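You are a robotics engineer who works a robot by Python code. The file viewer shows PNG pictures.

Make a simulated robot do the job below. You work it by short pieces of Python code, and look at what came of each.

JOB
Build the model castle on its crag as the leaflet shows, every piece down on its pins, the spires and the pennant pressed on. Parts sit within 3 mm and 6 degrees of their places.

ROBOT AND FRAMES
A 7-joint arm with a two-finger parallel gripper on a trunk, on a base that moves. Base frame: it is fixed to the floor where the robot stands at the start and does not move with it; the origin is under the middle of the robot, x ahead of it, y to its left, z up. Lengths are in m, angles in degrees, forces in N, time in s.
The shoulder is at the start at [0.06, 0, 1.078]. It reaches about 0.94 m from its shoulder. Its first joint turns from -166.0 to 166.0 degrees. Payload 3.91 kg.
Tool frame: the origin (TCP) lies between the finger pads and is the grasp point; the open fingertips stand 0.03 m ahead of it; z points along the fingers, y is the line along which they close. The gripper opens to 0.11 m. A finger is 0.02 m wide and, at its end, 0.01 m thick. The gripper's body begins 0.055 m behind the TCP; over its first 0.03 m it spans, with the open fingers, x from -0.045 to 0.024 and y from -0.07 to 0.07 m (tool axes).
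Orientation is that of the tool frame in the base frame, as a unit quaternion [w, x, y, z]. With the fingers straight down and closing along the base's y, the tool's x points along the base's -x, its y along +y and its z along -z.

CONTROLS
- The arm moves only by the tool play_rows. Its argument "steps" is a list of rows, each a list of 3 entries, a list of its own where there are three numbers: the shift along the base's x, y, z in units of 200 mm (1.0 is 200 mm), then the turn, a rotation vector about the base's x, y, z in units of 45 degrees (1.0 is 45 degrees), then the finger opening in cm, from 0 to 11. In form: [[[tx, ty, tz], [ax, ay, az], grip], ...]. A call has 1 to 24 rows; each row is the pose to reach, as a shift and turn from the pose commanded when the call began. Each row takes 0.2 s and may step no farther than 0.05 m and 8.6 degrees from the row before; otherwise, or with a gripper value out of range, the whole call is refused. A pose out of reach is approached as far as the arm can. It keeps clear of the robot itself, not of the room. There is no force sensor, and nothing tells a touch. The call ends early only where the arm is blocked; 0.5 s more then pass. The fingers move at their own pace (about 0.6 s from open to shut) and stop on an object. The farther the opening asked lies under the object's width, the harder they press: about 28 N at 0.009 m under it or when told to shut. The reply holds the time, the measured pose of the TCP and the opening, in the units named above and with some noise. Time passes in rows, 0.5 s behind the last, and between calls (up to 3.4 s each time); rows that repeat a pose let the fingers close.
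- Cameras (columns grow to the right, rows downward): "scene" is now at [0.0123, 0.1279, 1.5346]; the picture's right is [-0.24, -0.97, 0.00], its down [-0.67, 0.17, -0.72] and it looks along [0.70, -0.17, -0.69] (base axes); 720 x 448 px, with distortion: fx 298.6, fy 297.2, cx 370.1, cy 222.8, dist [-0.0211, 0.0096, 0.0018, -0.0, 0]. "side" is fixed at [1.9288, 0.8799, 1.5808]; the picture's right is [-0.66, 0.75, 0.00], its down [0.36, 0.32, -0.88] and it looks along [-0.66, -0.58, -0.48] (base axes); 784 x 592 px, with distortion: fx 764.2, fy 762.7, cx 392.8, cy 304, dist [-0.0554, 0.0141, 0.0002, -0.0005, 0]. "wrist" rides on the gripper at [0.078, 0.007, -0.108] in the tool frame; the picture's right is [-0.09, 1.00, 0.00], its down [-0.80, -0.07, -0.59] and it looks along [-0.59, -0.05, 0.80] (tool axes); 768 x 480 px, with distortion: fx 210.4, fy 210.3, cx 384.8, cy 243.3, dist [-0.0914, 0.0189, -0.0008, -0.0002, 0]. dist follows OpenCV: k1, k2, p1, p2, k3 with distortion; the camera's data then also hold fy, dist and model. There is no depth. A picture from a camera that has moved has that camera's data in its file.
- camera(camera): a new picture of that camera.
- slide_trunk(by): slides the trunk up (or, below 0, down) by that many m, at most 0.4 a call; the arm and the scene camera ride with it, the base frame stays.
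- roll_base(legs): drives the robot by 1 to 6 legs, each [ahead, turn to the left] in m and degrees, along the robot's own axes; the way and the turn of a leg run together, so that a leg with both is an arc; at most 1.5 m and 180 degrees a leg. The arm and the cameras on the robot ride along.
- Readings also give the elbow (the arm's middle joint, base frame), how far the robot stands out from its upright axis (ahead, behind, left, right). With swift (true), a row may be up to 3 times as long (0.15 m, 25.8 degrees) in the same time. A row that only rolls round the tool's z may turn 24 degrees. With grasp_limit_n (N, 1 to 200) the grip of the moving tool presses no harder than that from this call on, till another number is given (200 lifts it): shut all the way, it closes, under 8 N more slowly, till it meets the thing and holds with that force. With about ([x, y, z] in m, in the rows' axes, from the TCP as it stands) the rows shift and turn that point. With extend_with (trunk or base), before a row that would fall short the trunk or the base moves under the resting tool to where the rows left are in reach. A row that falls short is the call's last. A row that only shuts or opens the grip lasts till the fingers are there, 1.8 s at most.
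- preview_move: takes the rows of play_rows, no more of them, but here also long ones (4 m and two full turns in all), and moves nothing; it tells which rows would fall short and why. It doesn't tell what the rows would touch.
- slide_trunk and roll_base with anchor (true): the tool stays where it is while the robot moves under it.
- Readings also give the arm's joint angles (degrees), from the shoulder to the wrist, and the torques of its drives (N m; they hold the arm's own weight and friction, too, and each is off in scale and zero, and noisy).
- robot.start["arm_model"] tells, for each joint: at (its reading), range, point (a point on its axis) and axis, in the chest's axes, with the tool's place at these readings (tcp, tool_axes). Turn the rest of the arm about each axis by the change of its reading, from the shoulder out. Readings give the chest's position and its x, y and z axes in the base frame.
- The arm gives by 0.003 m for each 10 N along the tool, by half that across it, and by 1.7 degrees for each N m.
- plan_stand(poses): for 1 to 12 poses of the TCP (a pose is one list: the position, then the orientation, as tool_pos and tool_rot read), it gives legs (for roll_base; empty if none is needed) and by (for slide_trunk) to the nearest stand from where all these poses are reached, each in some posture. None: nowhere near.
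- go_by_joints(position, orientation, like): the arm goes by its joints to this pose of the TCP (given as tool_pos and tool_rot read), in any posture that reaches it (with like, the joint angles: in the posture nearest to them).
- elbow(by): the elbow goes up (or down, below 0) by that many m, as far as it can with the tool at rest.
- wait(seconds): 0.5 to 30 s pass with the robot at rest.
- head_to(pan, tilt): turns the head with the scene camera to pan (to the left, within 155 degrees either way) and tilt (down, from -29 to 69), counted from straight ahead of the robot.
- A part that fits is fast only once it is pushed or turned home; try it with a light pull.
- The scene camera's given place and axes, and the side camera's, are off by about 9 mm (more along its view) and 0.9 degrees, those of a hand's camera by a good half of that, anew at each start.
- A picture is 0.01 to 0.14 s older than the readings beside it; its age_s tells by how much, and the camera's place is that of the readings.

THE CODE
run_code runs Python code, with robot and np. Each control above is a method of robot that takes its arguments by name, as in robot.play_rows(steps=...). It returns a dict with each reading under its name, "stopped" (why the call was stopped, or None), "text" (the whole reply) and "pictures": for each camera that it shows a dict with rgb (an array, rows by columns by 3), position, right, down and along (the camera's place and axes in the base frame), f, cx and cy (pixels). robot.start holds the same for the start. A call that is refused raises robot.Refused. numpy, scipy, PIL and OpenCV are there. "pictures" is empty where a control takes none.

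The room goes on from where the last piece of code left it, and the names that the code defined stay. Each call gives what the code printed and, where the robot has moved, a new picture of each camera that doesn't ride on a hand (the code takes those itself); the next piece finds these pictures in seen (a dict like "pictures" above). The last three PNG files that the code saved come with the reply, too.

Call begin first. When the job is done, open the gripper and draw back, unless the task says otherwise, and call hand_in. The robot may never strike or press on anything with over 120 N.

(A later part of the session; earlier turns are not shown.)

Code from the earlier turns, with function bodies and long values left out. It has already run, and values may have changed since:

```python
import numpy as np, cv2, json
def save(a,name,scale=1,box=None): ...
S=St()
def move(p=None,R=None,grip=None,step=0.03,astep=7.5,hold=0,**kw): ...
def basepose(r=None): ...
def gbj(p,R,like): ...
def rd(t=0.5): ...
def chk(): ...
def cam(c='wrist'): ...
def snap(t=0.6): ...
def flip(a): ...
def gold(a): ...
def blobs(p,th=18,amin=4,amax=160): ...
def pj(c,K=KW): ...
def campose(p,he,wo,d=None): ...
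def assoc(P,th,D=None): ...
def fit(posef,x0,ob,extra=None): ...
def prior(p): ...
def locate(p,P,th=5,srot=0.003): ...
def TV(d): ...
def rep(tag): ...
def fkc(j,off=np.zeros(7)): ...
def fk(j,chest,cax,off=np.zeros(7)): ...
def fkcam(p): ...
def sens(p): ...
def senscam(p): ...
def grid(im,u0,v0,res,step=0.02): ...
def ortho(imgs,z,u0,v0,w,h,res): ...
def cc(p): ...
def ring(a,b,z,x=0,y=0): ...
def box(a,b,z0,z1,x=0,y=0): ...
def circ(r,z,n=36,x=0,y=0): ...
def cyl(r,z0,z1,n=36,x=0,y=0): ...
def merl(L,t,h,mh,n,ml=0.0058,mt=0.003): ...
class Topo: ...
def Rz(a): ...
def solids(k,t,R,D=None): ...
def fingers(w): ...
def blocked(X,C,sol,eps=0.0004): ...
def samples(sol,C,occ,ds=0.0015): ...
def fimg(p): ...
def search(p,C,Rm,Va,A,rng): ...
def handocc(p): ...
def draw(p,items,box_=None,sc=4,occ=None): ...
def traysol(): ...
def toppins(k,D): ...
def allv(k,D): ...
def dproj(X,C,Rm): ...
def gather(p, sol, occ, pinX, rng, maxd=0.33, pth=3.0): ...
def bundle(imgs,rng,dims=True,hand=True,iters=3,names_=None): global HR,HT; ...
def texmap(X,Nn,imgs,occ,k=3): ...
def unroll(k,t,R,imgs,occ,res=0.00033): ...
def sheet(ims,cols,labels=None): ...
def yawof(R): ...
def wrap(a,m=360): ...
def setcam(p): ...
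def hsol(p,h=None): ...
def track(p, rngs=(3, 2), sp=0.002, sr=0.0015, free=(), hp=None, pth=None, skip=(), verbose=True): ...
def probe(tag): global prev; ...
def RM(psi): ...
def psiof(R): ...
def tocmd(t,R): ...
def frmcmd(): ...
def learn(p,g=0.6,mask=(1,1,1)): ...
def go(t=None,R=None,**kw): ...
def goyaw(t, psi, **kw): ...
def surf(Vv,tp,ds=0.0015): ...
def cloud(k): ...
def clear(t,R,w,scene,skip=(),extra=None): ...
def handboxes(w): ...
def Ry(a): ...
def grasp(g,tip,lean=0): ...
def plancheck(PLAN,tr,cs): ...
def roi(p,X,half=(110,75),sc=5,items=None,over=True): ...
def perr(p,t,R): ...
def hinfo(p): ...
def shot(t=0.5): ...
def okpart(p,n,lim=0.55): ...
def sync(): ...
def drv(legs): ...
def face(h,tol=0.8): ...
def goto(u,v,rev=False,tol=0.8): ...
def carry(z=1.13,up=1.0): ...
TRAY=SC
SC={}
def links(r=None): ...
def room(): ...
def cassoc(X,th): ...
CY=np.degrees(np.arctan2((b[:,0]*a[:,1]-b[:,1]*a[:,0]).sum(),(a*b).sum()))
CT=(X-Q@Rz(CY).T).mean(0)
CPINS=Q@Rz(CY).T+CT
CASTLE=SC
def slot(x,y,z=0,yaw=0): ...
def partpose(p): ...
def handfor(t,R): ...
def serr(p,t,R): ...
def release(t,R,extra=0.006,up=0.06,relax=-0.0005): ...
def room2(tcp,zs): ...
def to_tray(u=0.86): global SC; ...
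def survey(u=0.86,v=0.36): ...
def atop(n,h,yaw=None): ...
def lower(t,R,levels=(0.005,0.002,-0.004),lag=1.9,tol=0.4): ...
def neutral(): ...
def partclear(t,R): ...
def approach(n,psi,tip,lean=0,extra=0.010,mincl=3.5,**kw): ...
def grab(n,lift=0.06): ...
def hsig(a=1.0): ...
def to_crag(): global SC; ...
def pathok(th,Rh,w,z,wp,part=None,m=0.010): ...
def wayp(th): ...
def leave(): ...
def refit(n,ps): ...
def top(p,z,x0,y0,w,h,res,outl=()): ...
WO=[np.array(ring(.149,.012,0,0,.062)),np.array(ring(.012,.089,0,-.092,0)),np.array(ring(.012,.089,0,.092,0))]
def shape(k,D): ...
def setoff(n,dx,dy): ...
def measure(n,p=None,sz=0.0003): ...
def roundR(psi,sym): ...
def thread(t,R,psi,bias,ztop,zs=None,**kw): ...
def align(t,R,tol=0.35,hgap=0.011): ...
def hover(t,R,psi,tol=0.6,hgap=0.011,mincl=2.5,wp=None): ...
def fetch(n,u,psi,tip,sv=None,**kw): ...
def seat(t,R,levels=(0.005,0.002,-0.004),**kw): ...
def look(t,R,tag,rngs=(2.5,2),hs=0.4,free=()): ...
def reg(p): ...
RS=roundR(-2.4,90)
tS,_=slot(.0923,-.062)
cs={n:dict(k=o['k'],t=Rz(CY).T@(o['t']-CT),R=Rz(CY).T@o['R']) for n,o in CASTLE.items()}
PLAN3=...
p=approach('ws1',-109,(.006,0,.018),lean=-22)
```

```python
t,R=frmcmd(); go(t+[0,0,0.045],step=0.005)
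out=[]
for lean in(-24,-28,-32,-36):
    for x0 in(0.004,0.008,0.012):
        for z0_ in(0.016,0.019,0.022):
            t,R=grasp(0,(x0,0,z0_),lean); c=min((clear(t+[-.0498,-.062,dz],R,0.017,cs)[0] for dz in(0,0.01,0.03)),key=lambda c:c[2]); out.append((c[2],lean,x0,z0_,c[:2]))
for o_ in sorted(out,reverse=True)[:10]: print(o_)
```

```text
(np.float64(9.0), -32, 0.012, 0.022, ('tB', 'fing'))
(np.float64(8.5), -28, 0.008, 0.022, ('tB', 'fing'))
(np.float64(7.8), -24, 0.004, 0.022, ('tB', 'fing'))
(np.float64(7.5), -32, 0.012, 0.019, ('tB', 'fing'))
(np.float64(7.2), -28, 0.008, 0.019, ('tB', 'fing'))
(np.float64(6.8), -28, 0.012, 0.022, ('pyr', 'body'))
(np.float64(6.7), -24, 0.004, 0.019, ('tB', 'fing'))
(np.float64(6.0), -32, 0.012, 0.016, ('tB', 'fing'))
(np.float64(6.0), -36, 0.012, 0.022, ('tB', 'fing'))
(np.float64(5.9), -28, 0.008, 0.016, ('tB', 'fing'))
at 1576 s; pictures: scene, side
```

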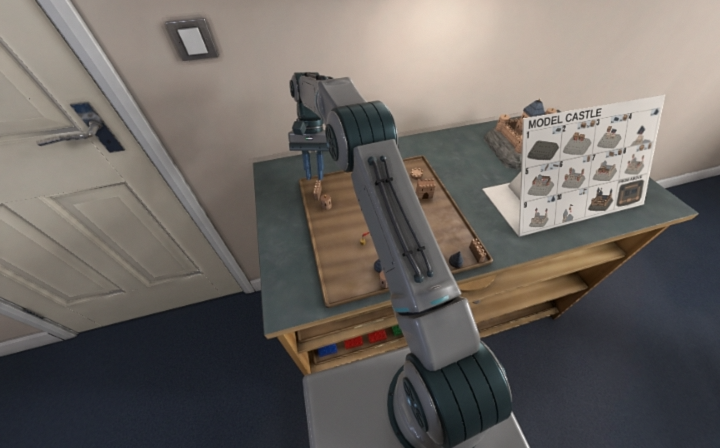

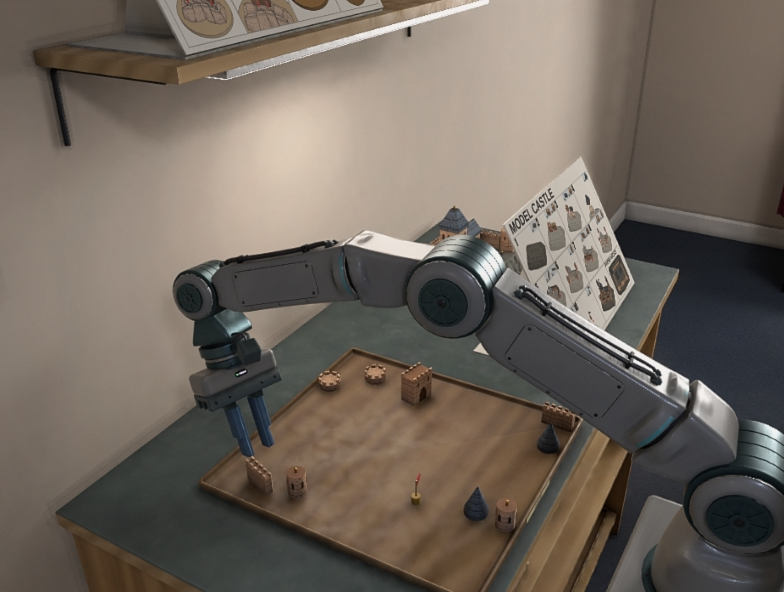

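```python
p=approach('ws1',-109,(.006,0,.021),lean=-26,lim=0.9); a=roi(p,p['tcp']-[0,0,0.03],(80,60),3)
p=grab('ws1',0.06); b=roi(p,p['tcp']-[0,0,0.03],(80,60),3); save(np.hstack([a,b]),'b.png')
t,R=frmcmd(); go([t[0]-0.02,t[1]+0.08,t[2]+0.04]); to_crag()
tS,RS=slot(-.0498,-.062); p=thread(tS,RS,-2,(2.0,0),0.05); print(room())
save(roi(p,tS+[0,0,0.03],(130,90),3),'c.png')
```

```text
clear [('uA', 'tip', np.float64(20.6)), ('rim', 'tip', np.float64(20.6))] part [1.032  0.2157 0.8256] 71.0 (105, 0.1)
above [-1.0545 -0.6397 18.9547] [0.2124 0.224  0.1003] (114, 0.38)
at [-0.14  0.09 -0.27] [ 0.03 -0.29  0.11] (116, 0.49)
width 0.0111 held prior [-14.6186  -0.0494  45.9533]
held ws1 [-14.42   0.01  46.01] ypr [-179.99   26.16   -0.  ] (27, 0.19) w 0.0111
[-0.2926  0.3792 -2.096 ]
zs 0.987 hand clear ('pyr', 'body', np.float64(7.7)) part clear [(3.4, 'tB'), (17.8, 'wm1')]
axis-dist shelf 0.200 leaflet 0.126 wall 0.248 [6.2, 52.5, -8.5, 50.4, 1.1, 102.9, -12.7]
high [-0.9  0.9 74.7] rot [0.  0.1 0.1] held [-14.4   0.2  46. ] (30, 0.59) d [2.1 0.4 0.4]
misfit {'keepU': (28, 0.82)}
+59 [-0.7 -1.2 59.3] rot [0.1 0.1 0.1] held [-14.3   0.2  46. ] (31, 0.43) d [ 0.8 -0.1 -0.3]
align [ 0.7 -0.1 53.3] rot [0.  0.1 0.1] held [-14.3   0.3  46. ] (27, 0.54) d [ 0.6 -0.6 -0.5]
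align [-0.2 -0.  54.8] rot [-0.  -0.4 -0.5] held [-14.3   0.3  46.1] (28, 0.47) d [0.6 0.4 0.3]
t47 [-0.3 -0.3 47.8] rot [0.  0.1 0.1] held [-14.3   0.4  46.1] (32, 0.43) d [-0.2 -0.4 -0.1]
t15 [ 0.2  0.4 14.4] rot [0.1 0.1 0. ] held [-14.3   0.5  46.1] (32, 0.16) d [ 0.3  0.4 -0.3]
align [-0.2 -0.2 10.8] rot [0.  0.1 0.1] held [-14.2   0.5  46.1] (25, 0.14) d [ 0.1 -0.2 -0.2]
axis-dist shelf 0.218 leaflet 0.105 wall 0.249
at 1637 s; pictures: scene, side, b.png, c.png
```

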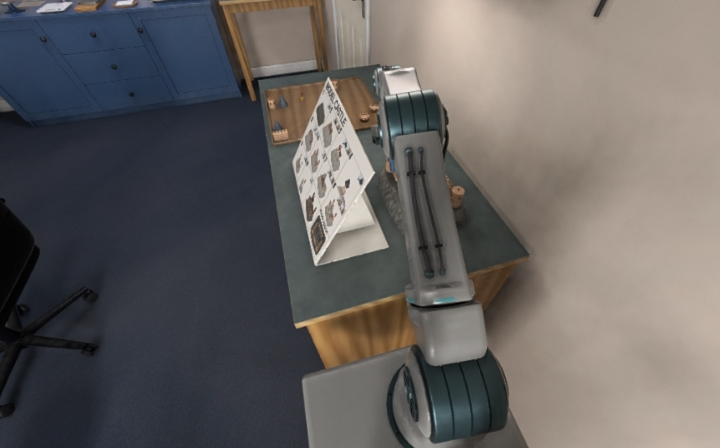

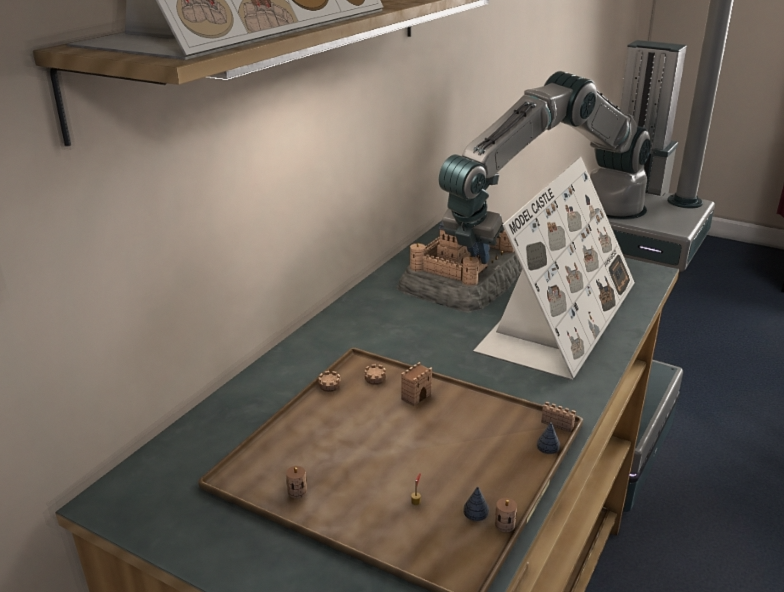

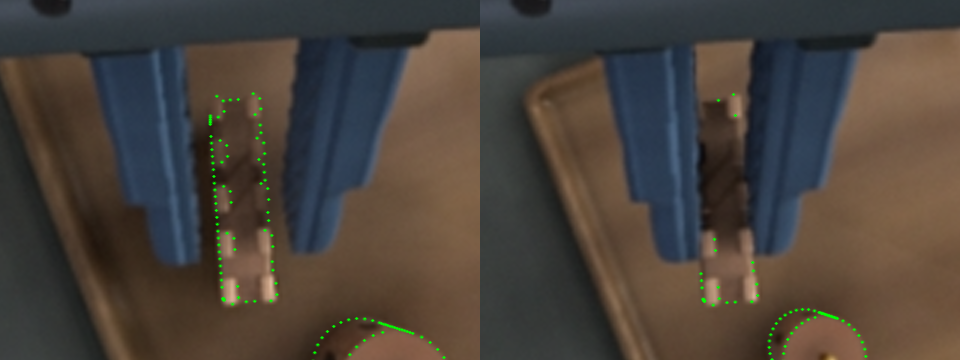

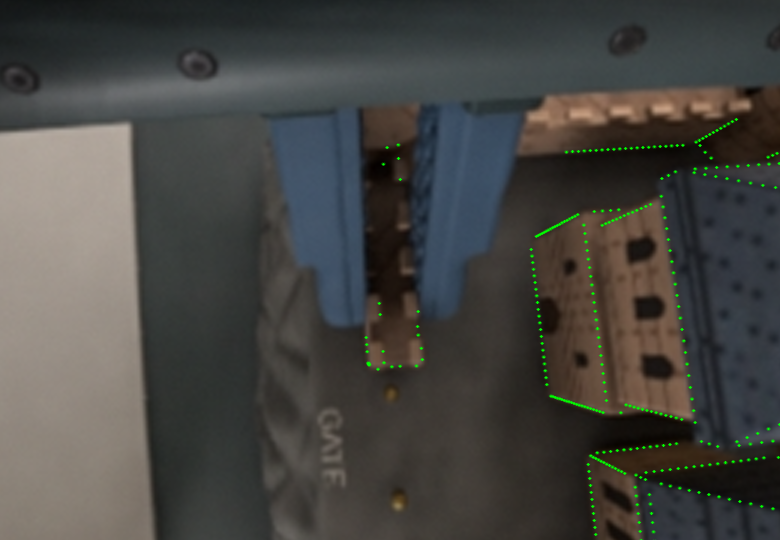

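```python
p=seat(tS,RS,levels=(0.005,0.002,-0.003),up=0.06)
fetch('ws2',0.80,-92,(0,0,.0185),extra=0.008,lim=0.9)
tS,RS=slot(.0496,-.062); p=thread(tS,RS,-2,(-2.0,0),0.05); print(room())
save(roi(p,tS+[0,0,0.03],(130,90),3),'c.png')
```

```text
z5.0 [-0.4  0.2  5. ] rot [-0.1 -0.3 -0. ] held [-14.2   0.6  46.1] (25, 0.14) d [ 0.1 -0.1 -0. ]
z2.0 [-0.3  0.2  2.4] rot [-0.2 -0.   0. ] held [-14.2   0.6  46.1] (33, 0.2) d [ 0.1 -0.1 -0.6]
z-3.0 [0.3 0.3 0. ] rot [-0. -0. -0.] held [-14.2   0.6  46.1] (26, 0.1) d [-0.8  0.1  0. ]
    tq [0.23, -20.31, -0.87, -5.82, -0.13, -0.26, 0.05]
placed ws1 [0.33 0.34 0.01] [ 0.01  0.   -0.  ] (79, 0.15) sd [0.28 0.2  0.3 ]
[[-0.162, 0.975, 61.653], [0.824, 0.964, -0.559]] [  0.8216   0.8781 -90.4361]
  trk d [ 0.36 -0.2   0.38] [-0.   -0.01  0.04] n 527 med 0.23
misfit {'gate': (44, 0.58)}
clear [('rim', 'tip', np.float64(6.8)), ('sB', 'tip', np.float64(23.7))] part [0.6894 0.5416 0.8256] 87.65 (143, 0.16)
above [-0.6769  1.3301 19.4404] [-0.0256 -0.1115 -0.1308] (149, 0.38)
at [-0.06 -0.4   0.27] [-0.05 -0.02  0.37] (149, 0.42)
width 0.0111 held prior [ 0.4435  0.0217 48.7682]
held ws2 [ 0.49 -0.11 48.77] ypr [-180.     -0.08    0.01] (63, 0.25) w 0.0111
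[-0.2869  0.3803 -1.8869]
zs 0.988 hand clear ('pyr', 'body', np.float64(16.5)) part clear [(3.3, 'tD'), (17.6, 'wm2')]
axis-dist shelf 0.140 leaflet 0.127 wall 0.258 [7.5, 20.0, -8.0, 103.5, 3.1, 56.9, -16.0]
high [ 2.5 -2.1 74.6] rot [ 0.1 -0.1 -0.1] held [ 0.5  0.3 48.8] (69, 0.38) d [-1.   1.2  0.2]
misfit {'keepL': (26, 0.79)}
+59 [-0.9  0.8 57.4] rot [ 0.1 -0.2 -0.1] held [ 0.5  0.3 48.8] (75, 0.4) d [0.1 0.2 0.1]
align [-0.4  0.2 54.1] rot [-0.2  0.4 -0.1] held [ 0.5  0.4 48.8] (68, 0.34) d [-0.8  0.1 -0.8]
t47 [-0.6 -0.1 46.8] rot [-0.3  0.4 -0.1] held [ 0.4  0.4 48.8] (64, 0.34) d [-0.6  0.3 -0.4]
t15 [ 0.2  0.  16. ] rot [0.2 0.3 0.3] held [ 0.4  0.5 48.8] (59, 0.31) d [-0.7 -0.3 -0.1]
align [-0.6 -0.5 10.9] rot [ 0.2 -0.3  0.4] held [ 0.4  0.5 48.8] (59, 0.47) d [-0.1 -0.7 -0.2]
align [ 0.3 -0.9 11.8] rot [ 0.1 -0.3 -0.1] held [ 0.4  0.5 48.8] (62, 0.71) d [ 0.  -0.3 -0.2]
align [-0.7  0.4 11.3] rot [-0.2  0.3 -0.2] held [ 0.3  0.5 48.8] (64, 0.48) d [-0.5 -0.  -0.1]
align [ 0.3  1.1 12.1] rot [ 0.1 -0.3 -0.1] held [ 0.3  0.5 48.8] (57, 0.4) d [ 0.3  0.2 -0.1]
align [-0.2  0.  10.8] rot [-0.2  0.3 -0.2] held [ 0.3  0.6 48.8] (50, 0.48) d [ 0.1 -0.1  0.1]
axis-dist shelf 0.158 leaflet 0.126 wall 0.254
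at 1738 s; pictures: scene, side, a.png, b.png, c.png
```

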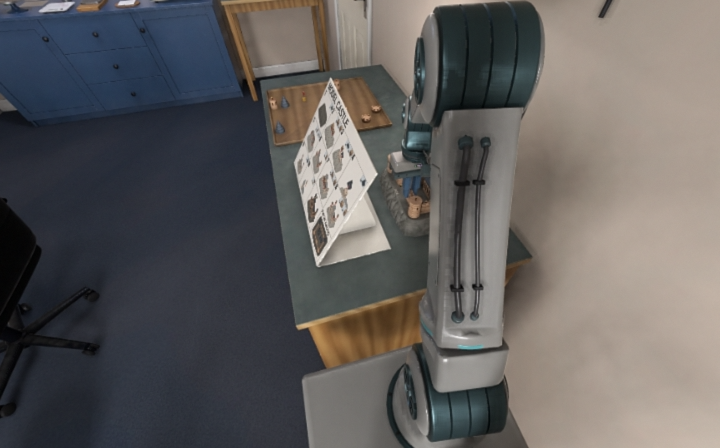

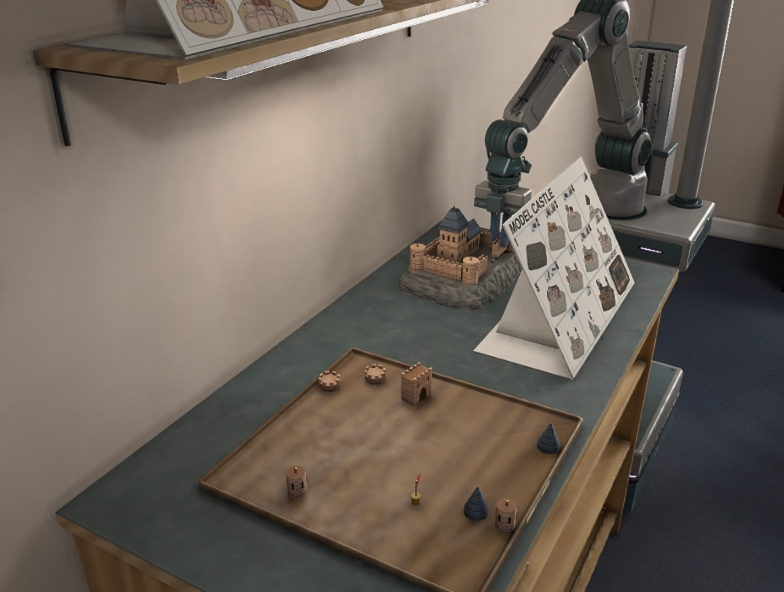

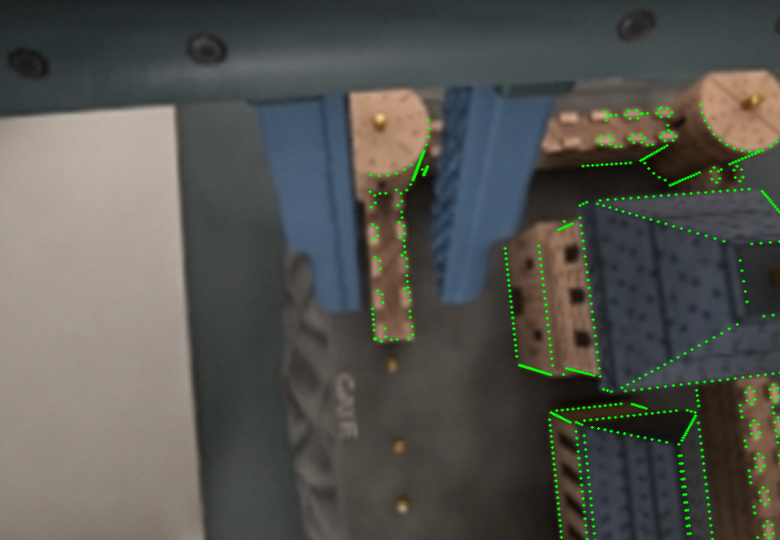

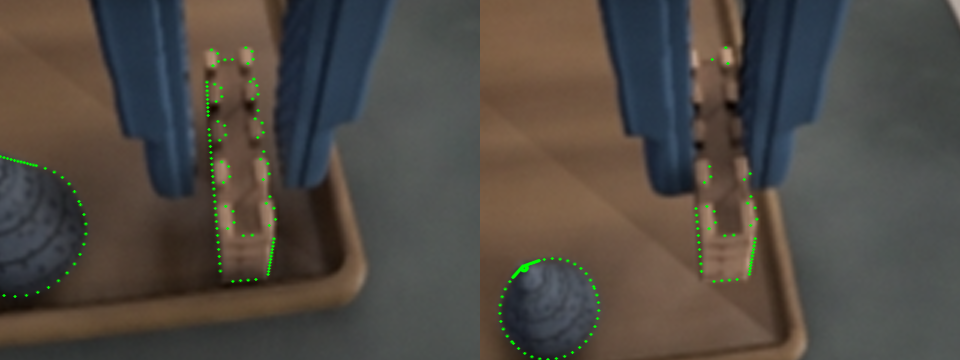

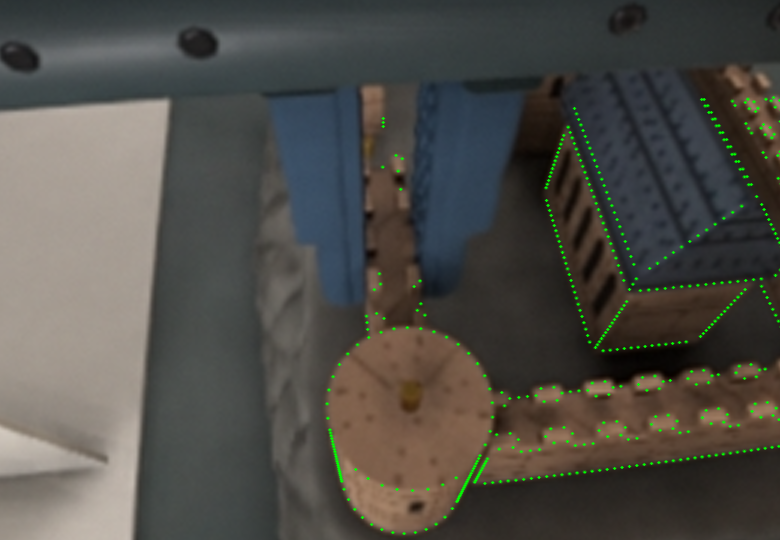

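```python
p=seat(tS,RS,levels=(0.005,0.002,-0.003),up=0.06)
t,R=frmcmd(); go([t[0],t[1],1.0],step=0.01); go([0.36,0.25,1.0],step=0.015); p=track(shot(),(2.5,2),sp=0.001,free={n:[0.0007,0.0007,0.0001,0.001,0.001,0.005] for n in('ws1','ws2')})
for n in('ws1','ws2'): print(n,(Rz(CY).T@(SC[n]['t']-CT)*1000).round(2),p['q'].get(n))
WO+=[np.array(ring(.050,.012,0,x,-.062)) for x in(-.0495,.0495)]
save(top(p,0.034,-.115,-.03,.2,.065,0.0002,WO),'b.png')
to_tray(0.82); neutral(); survey(0.76,0.32)
p=approach('gate',-191,(-.006,0,.030),lean=16,lim=0.9); print(S.r['joint angles'])
save(roi(p,p['tcp']-[0,0,0.03],(110,80),3),'c.png')
```

```text
z5.0 [ 0.3 -0.2  4.3] rot [-0.1  0.1  0.2] held [ 0.3  0.6 48.8] (56, 0.39) d [ 0.5  0.  -0.3]
z2.0 [ 0.3 -0.2  1.7] rot [0.  0.2 0.2] held [ 0.3  0.7 48.8] (55, 0.64) d [ 0.2  0.5 -0.4]
z-3.0 [ 0.3 -0.1  0.1] rot [-0.  -0.   0.1] held [ 0.3  0.6 48.8] (55, 0.62) d [-0.1  0.1 -0.2]
    tq [0.23, -13.15, -0.97, -5.03, -0.13, -0.12, 0.01]
placed ws2 [ 0.59  0.03 -0.04] [ 0.03  0.   -0.11] (75, 0.21) sd [0.45 0.17 0.3 ]
  trk d [ 0.42 -0.77 -0.37] [ 0.06 -0.03  0.01] n 1424 med 0.27
ws1 [-49.48 -61.28  -0.  ] (130, 0.3)
ws2 [ 49.47 -61.35  -0.  ] (84, 0.16)
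[[-0.178, 0.96, 62.822], [0.857, 0.968, 0.097]] [  0.8554   0.8795 -90.2552]
  trk d [ 0.09  0.02 -0.56] [-0.01  0.04  0.01] n 286 med 0.33
misfit {'cB': (31, 0.88)}
clear [('cB', 'tip', np.float64(40.9)), ('rim', 'tip', np.float64(59.5))] part [0.7318 0.3091 0.8256] 168.48 (173, 0.2)
above [ 0.1036  0.6528 27.9903] [-0.2094  0.0955  0.0907] (164, 0.28)
at [0.28 0.61 0.76] [-0.21  0.07  0.11] (175, 0.17)
[-13.9, 37.7, -26.8, 99.1, 0.0, 47.1, 93.2]
at 1795 s; pictures: scene, side, a.png, b.png, c.png
```

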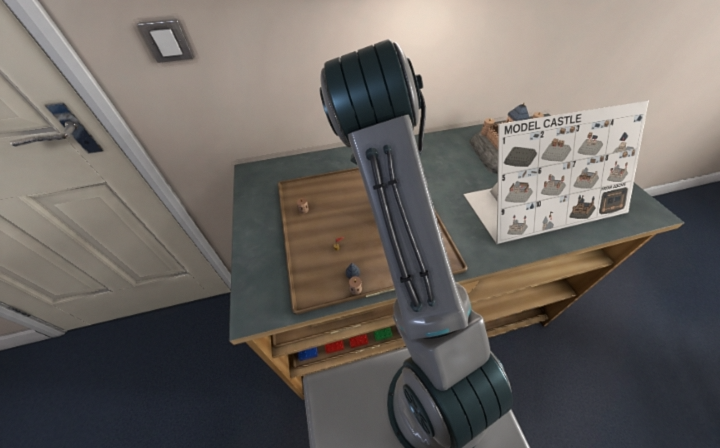

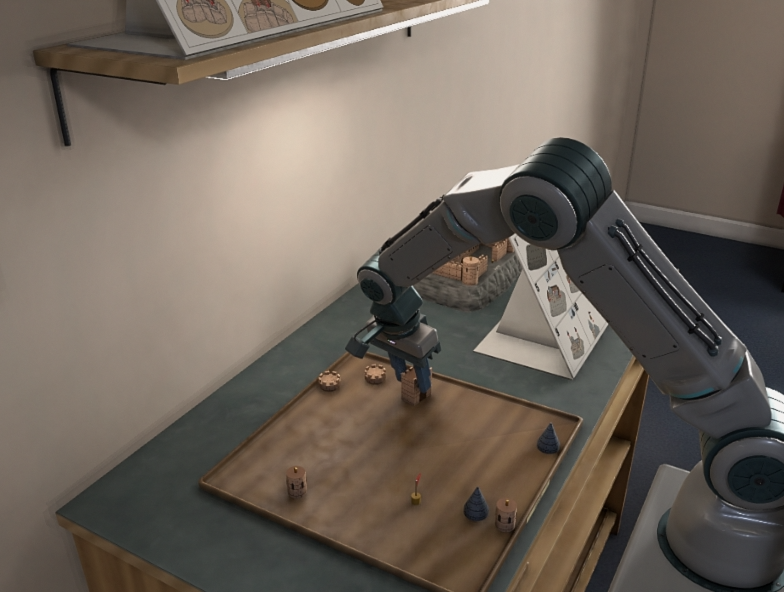

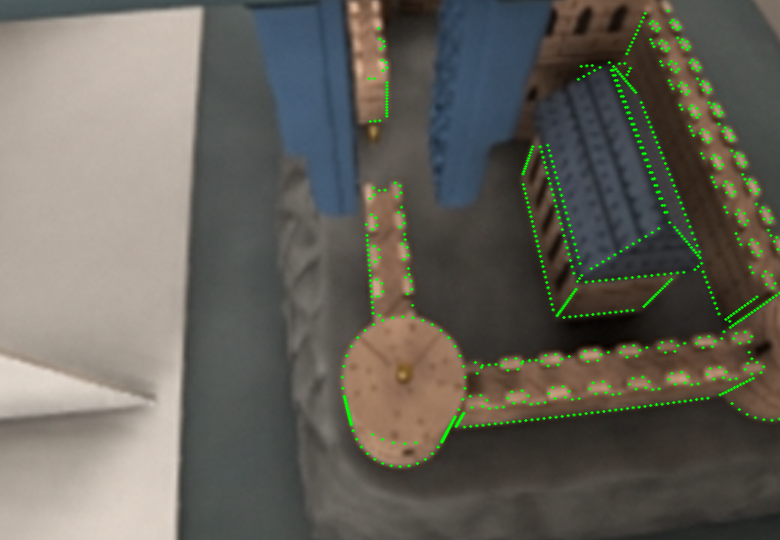

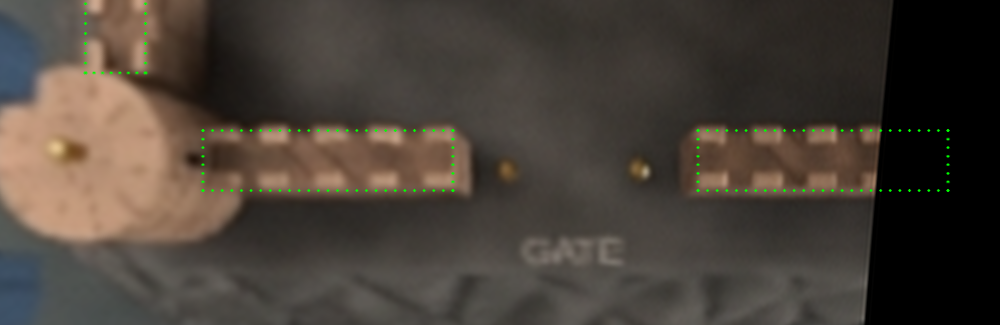

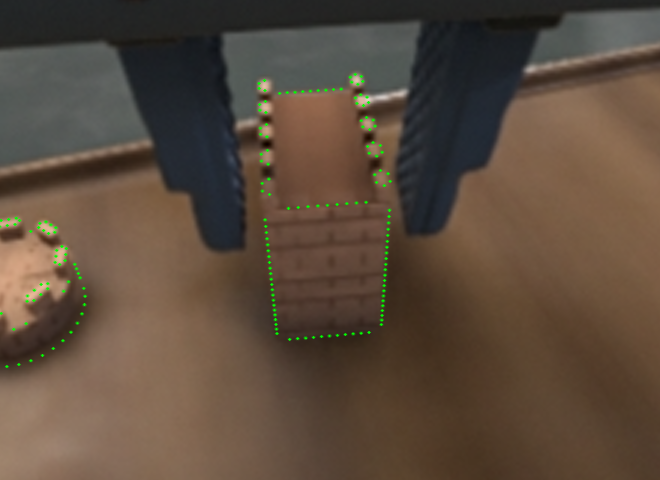

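```python
p=grab('gate',0.07); to_crag()
tS,RS=slot(0,-.062,0,180); p=thread(tS,RS,-2,(0,0),0.034,tol=0.45); print(room())
save(roi(p,tS+[0,0,0.03],(130,90),3),'c.png')
```

```text
width 0.0278 held prior [ 2.5912  0.3962 61.2694]
held gate [ 2.91  0.58 61.47] ypr [-0.01 16.05  0.03] (139, 0.27) w 0.0278
posture [-24.5, -20.5, -17.7, 122.3, -6.1, 77.4, 9.1] -> [-1.3, -19.3, -1.1, 122.3, -0.2, 77.0, 0.5]
[-0.2921  0.3572 -2.9438]
zs 1.000 hand clear ('pyr', 'body', np.float64(11.3)) part clear [(1.6, 'ws1'), (1.6, 'ws2')]
axis-dist shelf 0.138 leaflet 0.131 wall 0.255 [0.1, 16.7, -12.8, 107.9, 11.1, 40.4, -20.0]
high [ 0.8 -1.3 75. ] rot [-0.   0.2  0.1] held [ 2.8  0.6 61.5] (142, 0.12) d [0.1 0.6 0.5]
+43 [-1.8  0.3 41.8] rot [0.  0.2 0.1] held [ 2.8  0.6 61.5] (138, 0.11) d [0.3 0.3 0.4]
align [ 0.3 -0.5 38.6] rot [-0.2 -0.3  0.1] held [ 2.8  0.6 61.5] (143, 0.13) d [ 0.2 -0.   0.3]
align [-0.1 -0.4 39.3] rot [-0.1  0.1 -0.4] held [ 2.8  0.6 61.5] (141, 0.11) d [ 0.3 -0.4  0.3]
t31 [ 0.9  0.1 31. ] rot [-0.   0.2 -0.4] held [ 2.7  0.6 61.4] (149, 0.15) d [-0.5  0.4  0.5]
t15 [ 0.3  0.  15.4] rot [ 0.3  0.  -0. ] held [ 2.8  0.5 61.5] (140, 0.17) d [ 0.1 -0.1 -0.4]
align [-0.1 -0.  10. ] rot [ 0.3 -0.  -0. ] held [ 2.8  0.5 61.5] (146, 0.19) d [ 0.4  0.7 -0.3]
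axis-dist shelf 0.159 leaflet 0.125 wall 0.255
at 1847 s; pictures: scene, side, c.png
```

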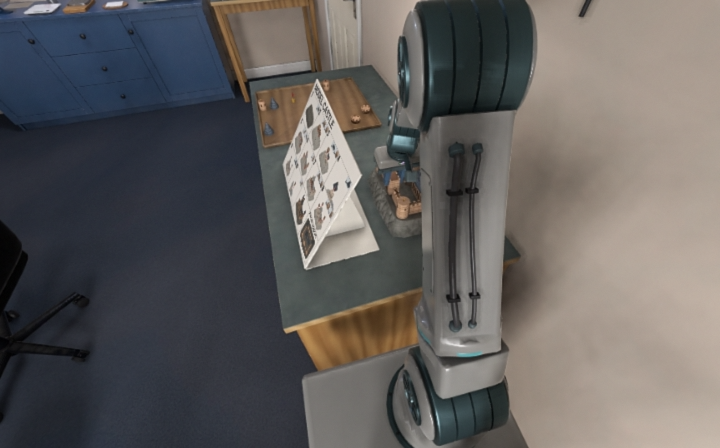

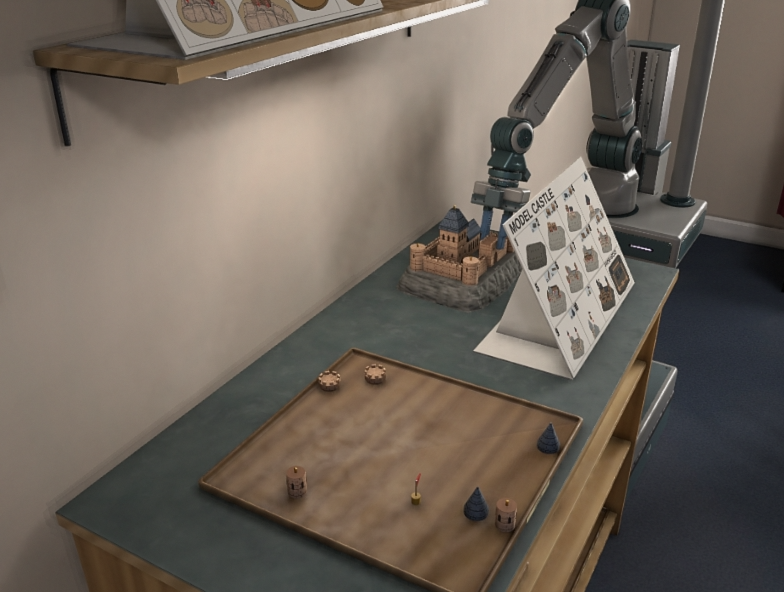

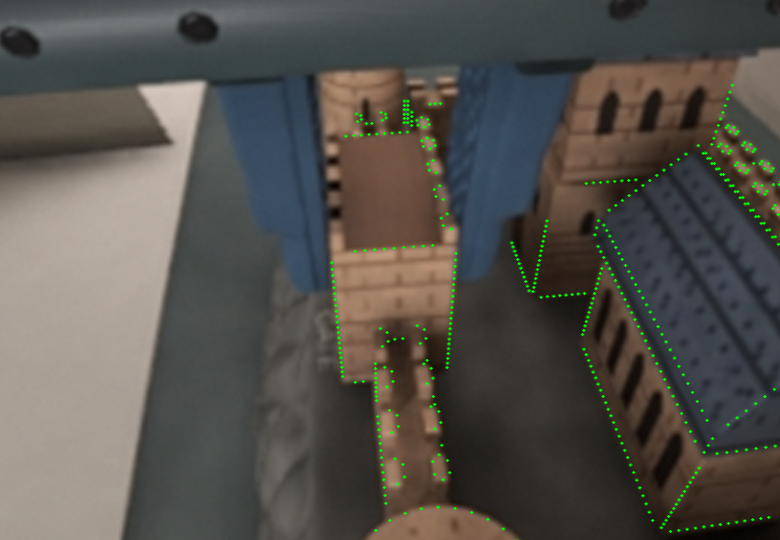

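```python
def to_crag():
    global SC
    S.path=[]; carry(); neutral(); b=basepose(); drv([((b[1]-0.975),0)])
    goto(-0.17,0.975,True); goto(-0.468,0.403,True); face(-3,1.0); drv([(-0.292-basepose()[0],0)]); S.psi=basepose()[2]; print(S.path[-1],basepose()); SC=CASTLE; S.pins=CPINS; S.d=S.dc.copy()
p=seat(tS,RS,up=0.06)
fetch('uA',0.93,-76,(0,0,.014))
tS=CASTLE['tC']['t']+[0,0,0.05]; RS=roundR(-2.4,30); print(wrap(yawof(RS)-CY,60)); p=hover(tS,RS,-2)
save(roi(p,tS+[0,0,0.01],(110,80),3),'c.png')
```

```text
z5.0 [0.7 0.1 6.2] rot [ 0.1 -0.4 -0. ] held [ 2.8  0.6 61.5] (134, 0.15) d [-0.1 -0.3  0.1]
z2.0 [ 0.5 -0.1  2. ] rot [-0.3 -0.2  0. ] held [ 2.8  0.5 61.5] (138, 0.18) d [ 0.4 -0.3 -0.2]
z1.4 [ 0.5 -0.1  2. ] rot [-0.3 -0.2  0. ] held [ 2.8  0.5 61.5] (139, 0.15) d [ 0.3 -0.3 -0.2]
z2.6 [0.5 0.2 3.1] rot [ 0.2 -0.3 -0. ] held [ 2.8  0.5 61.5] (143, 0.21) d [0.1 0.7 0.6]
z-4.0 [0.5 0.2 0.1] rot [0.2 0.1 0.2] held [ 2.9  0.5 61.5] (146, 0.19) d [-0.2 -0.7 -0.2]
    tq [0.39, -12.52, -0.76, -6.05, -0.06, -0.68, 0.07]
placed gate [-0.13  0.2   0.09] [ 0.02 -0.04  0.1 ] (168, 0.13) sd [0.29 0.18 0.27]
[[-0.17, 0.956, 62.632], [0.932, 0.994, 2.952]] [  0.9327   0.8792 -89.9855]
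  trk d [ 0.66 -0.14 -0.4 ] [ 0.   -0.    0.02] n 133 med 0.15
misfit {}
clear [('rim', 'tip', np.float64(24.1)), ('flag', 'cam', np.float64(107.9))] part [1.018  0.2707 0.8256] 14.0 (92, 0.15)
above [ 0.504  -0.546  35.7924] [ 0.022  -0.2613  0.2864] (89, 0.11)
at [ 0.21  0.01 -0.38] [ 0.17  0.28 -0.26] (91, 0.18)
width 0.0254 held prior [-0.138  -0.0325 43.6215]
held uA [-0.09  0.28 43.61] ypr [90.26 -0.19 -0.17] (38, 0.2) w 0.0254
[-0.469, 0.407, 63.202] [-0.2937  0.3979 -3.3319]
-30.0
zs 1.007 hand clear ('tC', 'tip', np.float64(13.5)) part clear [(1.9, 'tC'), (28.7, 'wl')]
axis-dist shelf 0.154 leaflet 0.163 wall 0.126 [15.0, 49.2, -15.3, 50.8, 11.3, 81.4, -27.7]
high [ 2.2  1.4 48.1] rot [-0.1 -0.1  0.1] held [-0.4  0.4 43.6] (36, 0.26) d [ 0.5 -1.2 -0.4]
misfit {'keepL': (56, 0.71), 'gate': (194, 0.72)}
+35 [-1.   0.7 34.8] rot [-0.  -0.1  0. ] held [-0.5  0.4 43.6] (36, 0.21) d [ 0.3 -0.6 -0.3]
+16 [-0.5 -0.5 15.7] rot [-0.2 -0.1  0.1] held [-0.4  0.4 43.6] (37, 0.27) d [ 0.3 -0.4 -0.9]
align [ 0.  -0.5 10.7] rot [-0.1  0.3 -0. ] held [-0.3  0.4 43.6] (35, 0.22) d [ 0.1 -0.2 -0.2]
at 1945 s; pictures: scene, side, a.png, b.png, c.png
```

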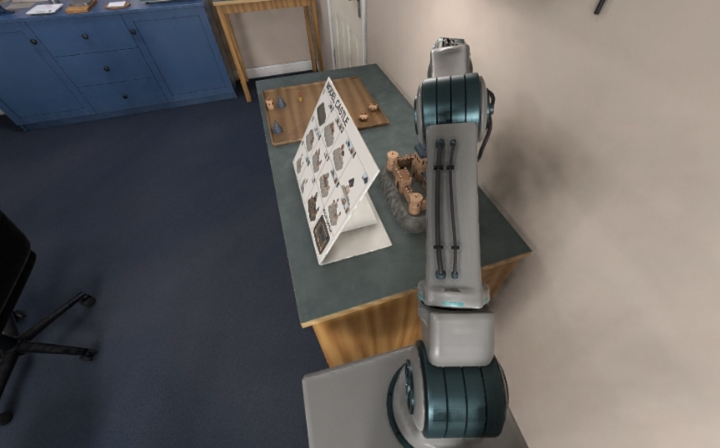

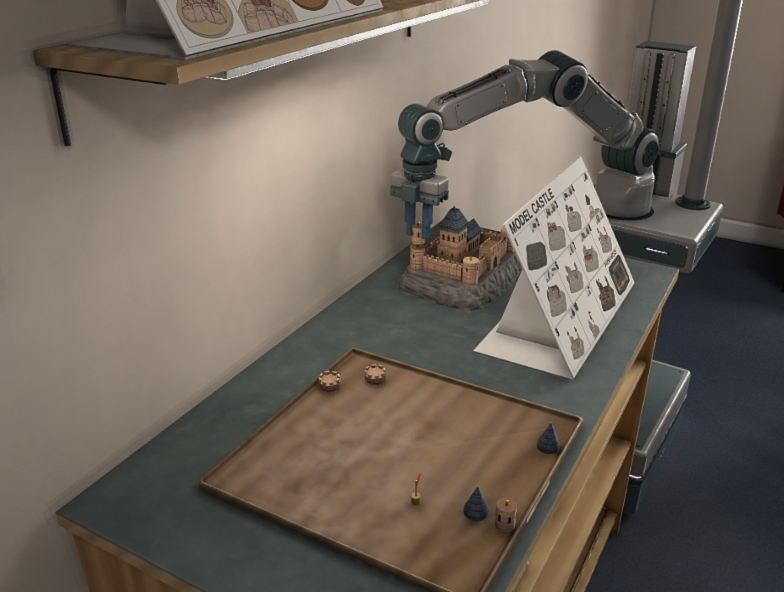

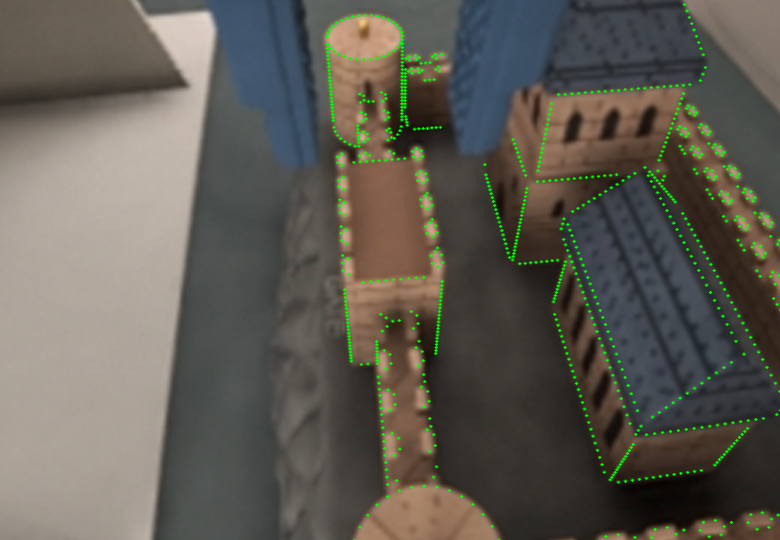

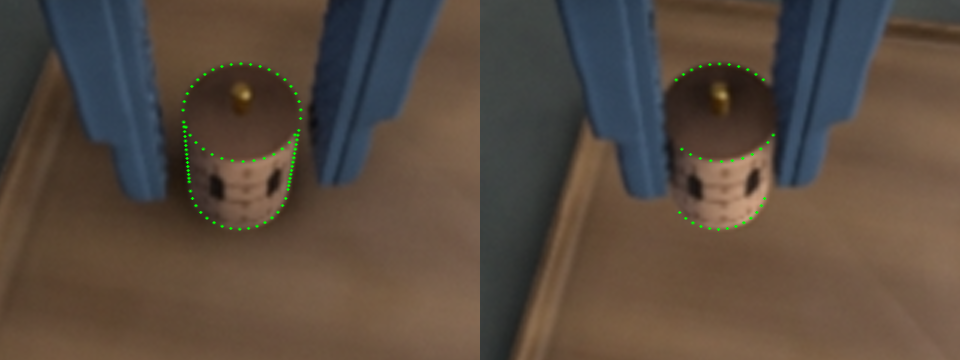

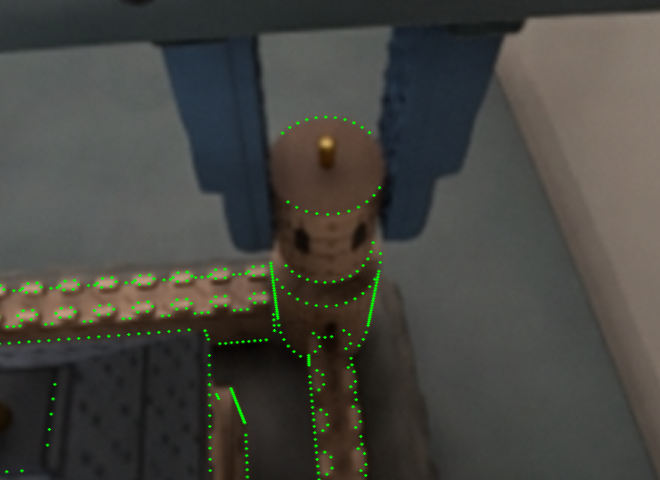

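```python
p=seat(tS,RS,levels=(0.005,0.002,-0.0035),up=0.045)
fetch('uB',0.90,-106.5,(0,0,.018))
tS=CASTLE['tA']['t']+[0,0,0.05]; RS=roundR(-2.4,30); print(wrap(yawof(RS)-CY,60)); p=hover(tS,RS,-2)
save(roi(p,tS+[0,0,0.01],(110,80),3),'c.png')
```

```text
z5.0 [-0.1  0.4  5. ] rot [-0.   0.2  0. ] held [-0.2  0.5 43.6] (35, 0.18) d [ 0.3  0.2 -0.5]
z2.0 [0.9 0.1 1.5] rot [-0.   0.1  0. ] held [-0.1  0.4 43.6] (38, 0.14) d [ 0.1 -0.  -0.5]
z1.4 [0.7 0.1 1.1] rot [0. 0. 0.] held [-0.1  0.4 43.6] (38, 0.13) d [-0.1  0.1  0.1]
z2.6 [-0.5 -0.5  1.8] rot [ 0.  -0.1 -0. ] held [-0.1  0.4 43.6] (36, 0.19) d [ 0.1 -0.2 -0.3]
z1.4 [-0.6 -0.4  1.6] rot [ 0.  -0.1 -0. ] held [-0.1  0.4 43.5] (38, 0.16) d [ 0.1 -0.2 -0.3]
z2.6 [-0.8 -0.4  2.5] rot [ 0.1 -0.2  0. ] held [-0.1  0.4 43.5] (37, 0.16) d [-0.1  0.4 -0.7]
z-3.5 [-0.4  0.2 -0.7] rot [ 0.1 -0.2  0. ] held [-0.1  0.4 43.5] (36, 0.17) d [-0.2  0.1 -0.1]
    tq [-0.67, -19.7, -0.63, -6.11, 0.15, 0.07, 0.07]
placed uA [-0.35  0.83  0.02] [ 0.01 -0.02  0.  ] (77, 0.24) sd [0.31 0.18 0.29]
[[-0.172, 0.982, 62.666], [0.942, 0.965, -0.92]] [  0.9421   0.8783 -89.3472]
  trk d [-0.28 -0.14  0.87] [-0.02 -0.02  0.03] n 263 med 0.26
misfit {}
clear [('rim', 'tip', np.float64(5.7)), ('sA', 'tip', np.float64(19.2))] part [0.9326 0.5527 0.8256] 43.5 (91, 0.21)
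above [ 0.6121  2.0792 34.2967] [-0.1206  0.2594  0.1301] (87, 0.35)
at [-0.38 -3.09 11.41] [0.45 0.14 0.18] (88, 0.29)
at [-0.26 -3.19  7.58] [0.43 0.16 0.13] (89, 0.31)
at [ 0.19 -3.77  6.05] [0.4  0.12 0.16] (88, 0.28)
width 0.0254 held prior [ 3.2307 -1.0271 54.0775]
held uB [ 2.72  0.57 54.12] ypr [149.84   0.24  -0.5 ] (47, 0.4) w 0.0254
[-0.461, 0.424, 62.781] [-0.2908  0.4156 -3.071 ]
-30.0
zs 1.010 hand clear ('tA', 'tip', np.float64(19.6)) part clear [(1.9, 'tA'), (28.7, 'wm2')]
axis-dist shelf 0.109 leaflet 0.239 wall 0.135 [14.8, 23.7, -21.7, 95.3, 9.1, 62.8, -40.2]
high [ 0.6  0.4 42. ] rot [-0.1  0.3  0.3] held [ 2.4  0.5 54.1] (47, 0.41) d [-0.8 -0.5  1.4]
+16 [-0.2 -0.3 15.4] rot [-0.3 -0.3 -0.2] held [ 2.5  0.5 54.1] (46, 0.56) d [0.2 0.  0.4]
align [ 0.9 -0.2 11.1] rot [ 0.4  0.1 -0.2] held [ 2.7  0.5 54.1] (45, 0.5) d [-0.1  0.4  0.4]
align [-0.2 -0.1 12. ] rot [-0.1  0.2 -0.2] held [ 2.7  0.5 54.1] (45, 0.5) d [ 0.4 -0.1  0.2]
at 2044 s; pictures: scene, side, a.png, b.png, c.png
```

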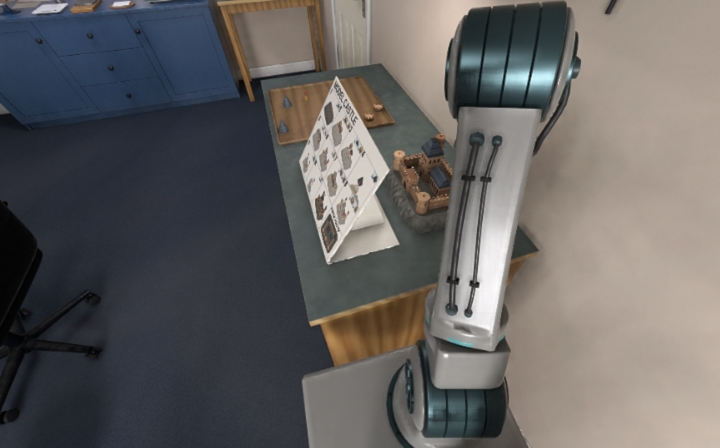

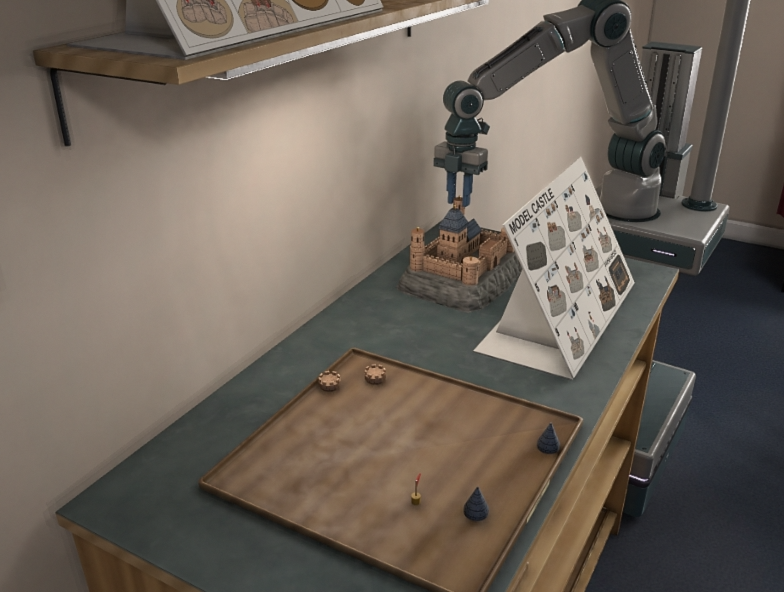

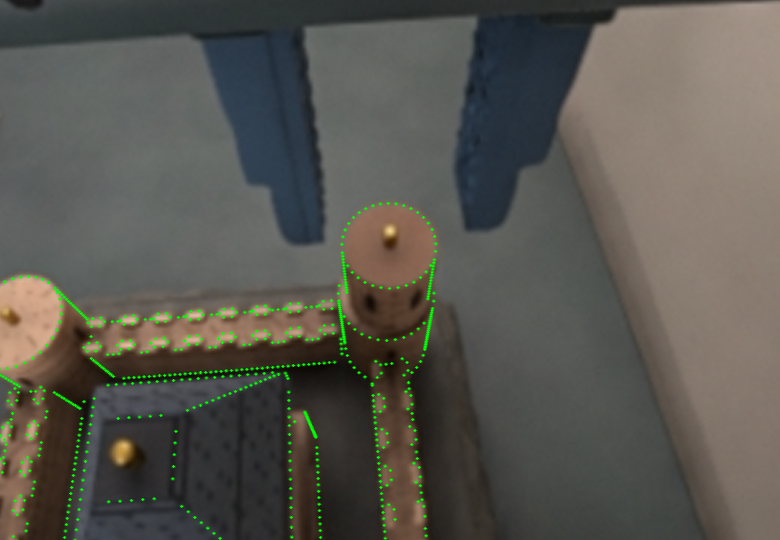

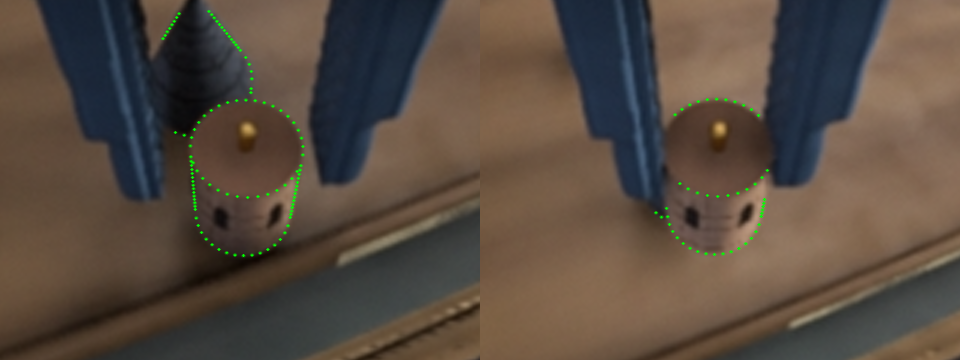

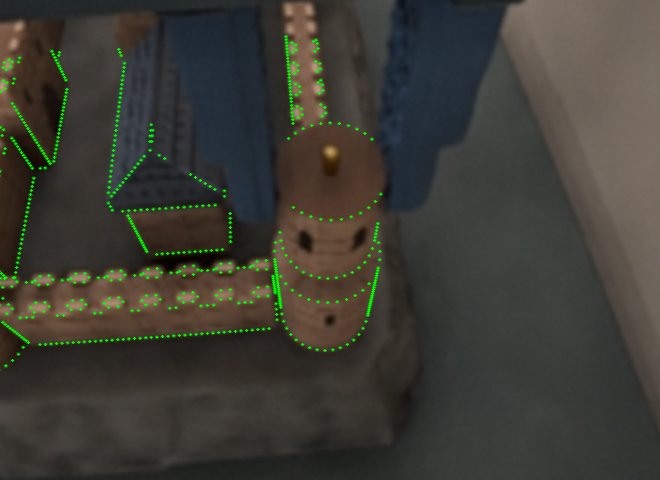

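```python
p=seat(tS,RS,levels=(0.005,0.002,-0.0035),up=0.04)
STD=('time_s','tool_pos','tool_rot','width','joint','elbow','trunk travel','robot x','stands out','chest','head pan')
_move=move
def move(*a,**k):
    r=_move(*a,**k); x=[l for l in r['text'].split('\n') if l and not l.startswith(STD)]
    if x: print('NOTE',x)
    return r
def to_tray(u=0.86,v=0.878):
    global SC
    S.dc=S.d.copy(); leave(); S.path=[]; b=basepose(); drv([(-0.465-b[0],0)])
    goto(-0.17,0.975); goto(u,0.975); face(-90,1.5); drv([(basepose()[1]-v,0)]); S.psi=basepose()[2]; print(S.path,basepose()); SC=TRAY; S.pins=np.zeros((0,3)); S.d=np.zeros(3)
to_tray(0.80); neutral(); survey(0.76,0.22); print(yawof(SC['cA']['R']),yawof(SC['cB']['R']))
p=approach('cB',-94,(0,0,.0035),lim=0.9)
save(roi(p,p['tcp']-[0,0,0.03],(80,60),5),'b.png')
```

```text
z5.0 [ 0.5 -0.2  5.5] rot [-0.1  0.2 -0.2] held [ 2.8  0.5 54.1] (43, 0.33) d [-0.6  0.1 -0. ]
z2.0 [ 0.6 -0.5  1.8] rot [-0.2 -0.3  0.2] held [ 2.7  0.6 54.1] (45, 0.34) d [-0.   0.2  0.1]
z1.4 [ 0.3 -0.2  1.7] rot [ 0.4 -0.   0.3] held [ 2.7  0.6 54.1] (44, 0.41) d [-0.3 -0.3 -0.1]
z-3.5 [ 0.3 -0.1  0.8] rot [ 0.   0.  -0.2] held [ 2.7  0.6 54.1] (41, 0.31) d [-0.7 -0.2 -0.2]
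    tq [-0.14, -12.22, -1.07, -4.62, 0.02, -0.11, 0.05]
placed uB [-0.4  -0.3   0.04] [-0.   -0.02  0.  ] (67, 0.28) sd [0.34 0.21 0.29]
[[-0.178, 0.987, 64.433], [0.818, 0.972, -1.182]] [  0.8173   0.8763 -89.9563]
  trk d [1.54 0.66 0.2 ] [ 0.   -0.01 -0.02] n 258 med 0.62
misfit {'cA': (117, 0.54), 'cB': (141, 0.69)}
2.9832475135068 -3.8749633697088863
clear [('rim', 'tip', np.float64(20.2)), ('cA', 'fing', np.float64(32.7))] part [0.7213 0.2222 0.8256] -3.91 (135, 0.7)
Traceback (most recent call last):
  File "code80", line 14, in <module>
    p=approach('cB',-94,(0,0,.0035),lim=0.9)
  File "code57", line 27, in approach
    return _approach(n,psi,tip,lean,extra,**kw)
  File "code33", line 21, in approach
    p=track(shot(),verbose=False); learn(p); print('above',*perr(p,t,R),okpart(p,n,lim))
                                                                        ~~~~~~^^^^^^^^^
  File "code33", line 7, in okpart
    save(roi(p,SC[n]['t']+[0,0,.02]),'a.png'); raise RuntimeError('part %s does not fit: %s'%(n,q))
                                               ^^^^^^^^^^^^^^^^^^^^^^^^^^^^^^^^^^^^^^^^^^^^^^^^^^^^
RuntimeError: part cB does not fit: (132, 1.11)
at 2091 s; pictures: scene, side, a.png
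```

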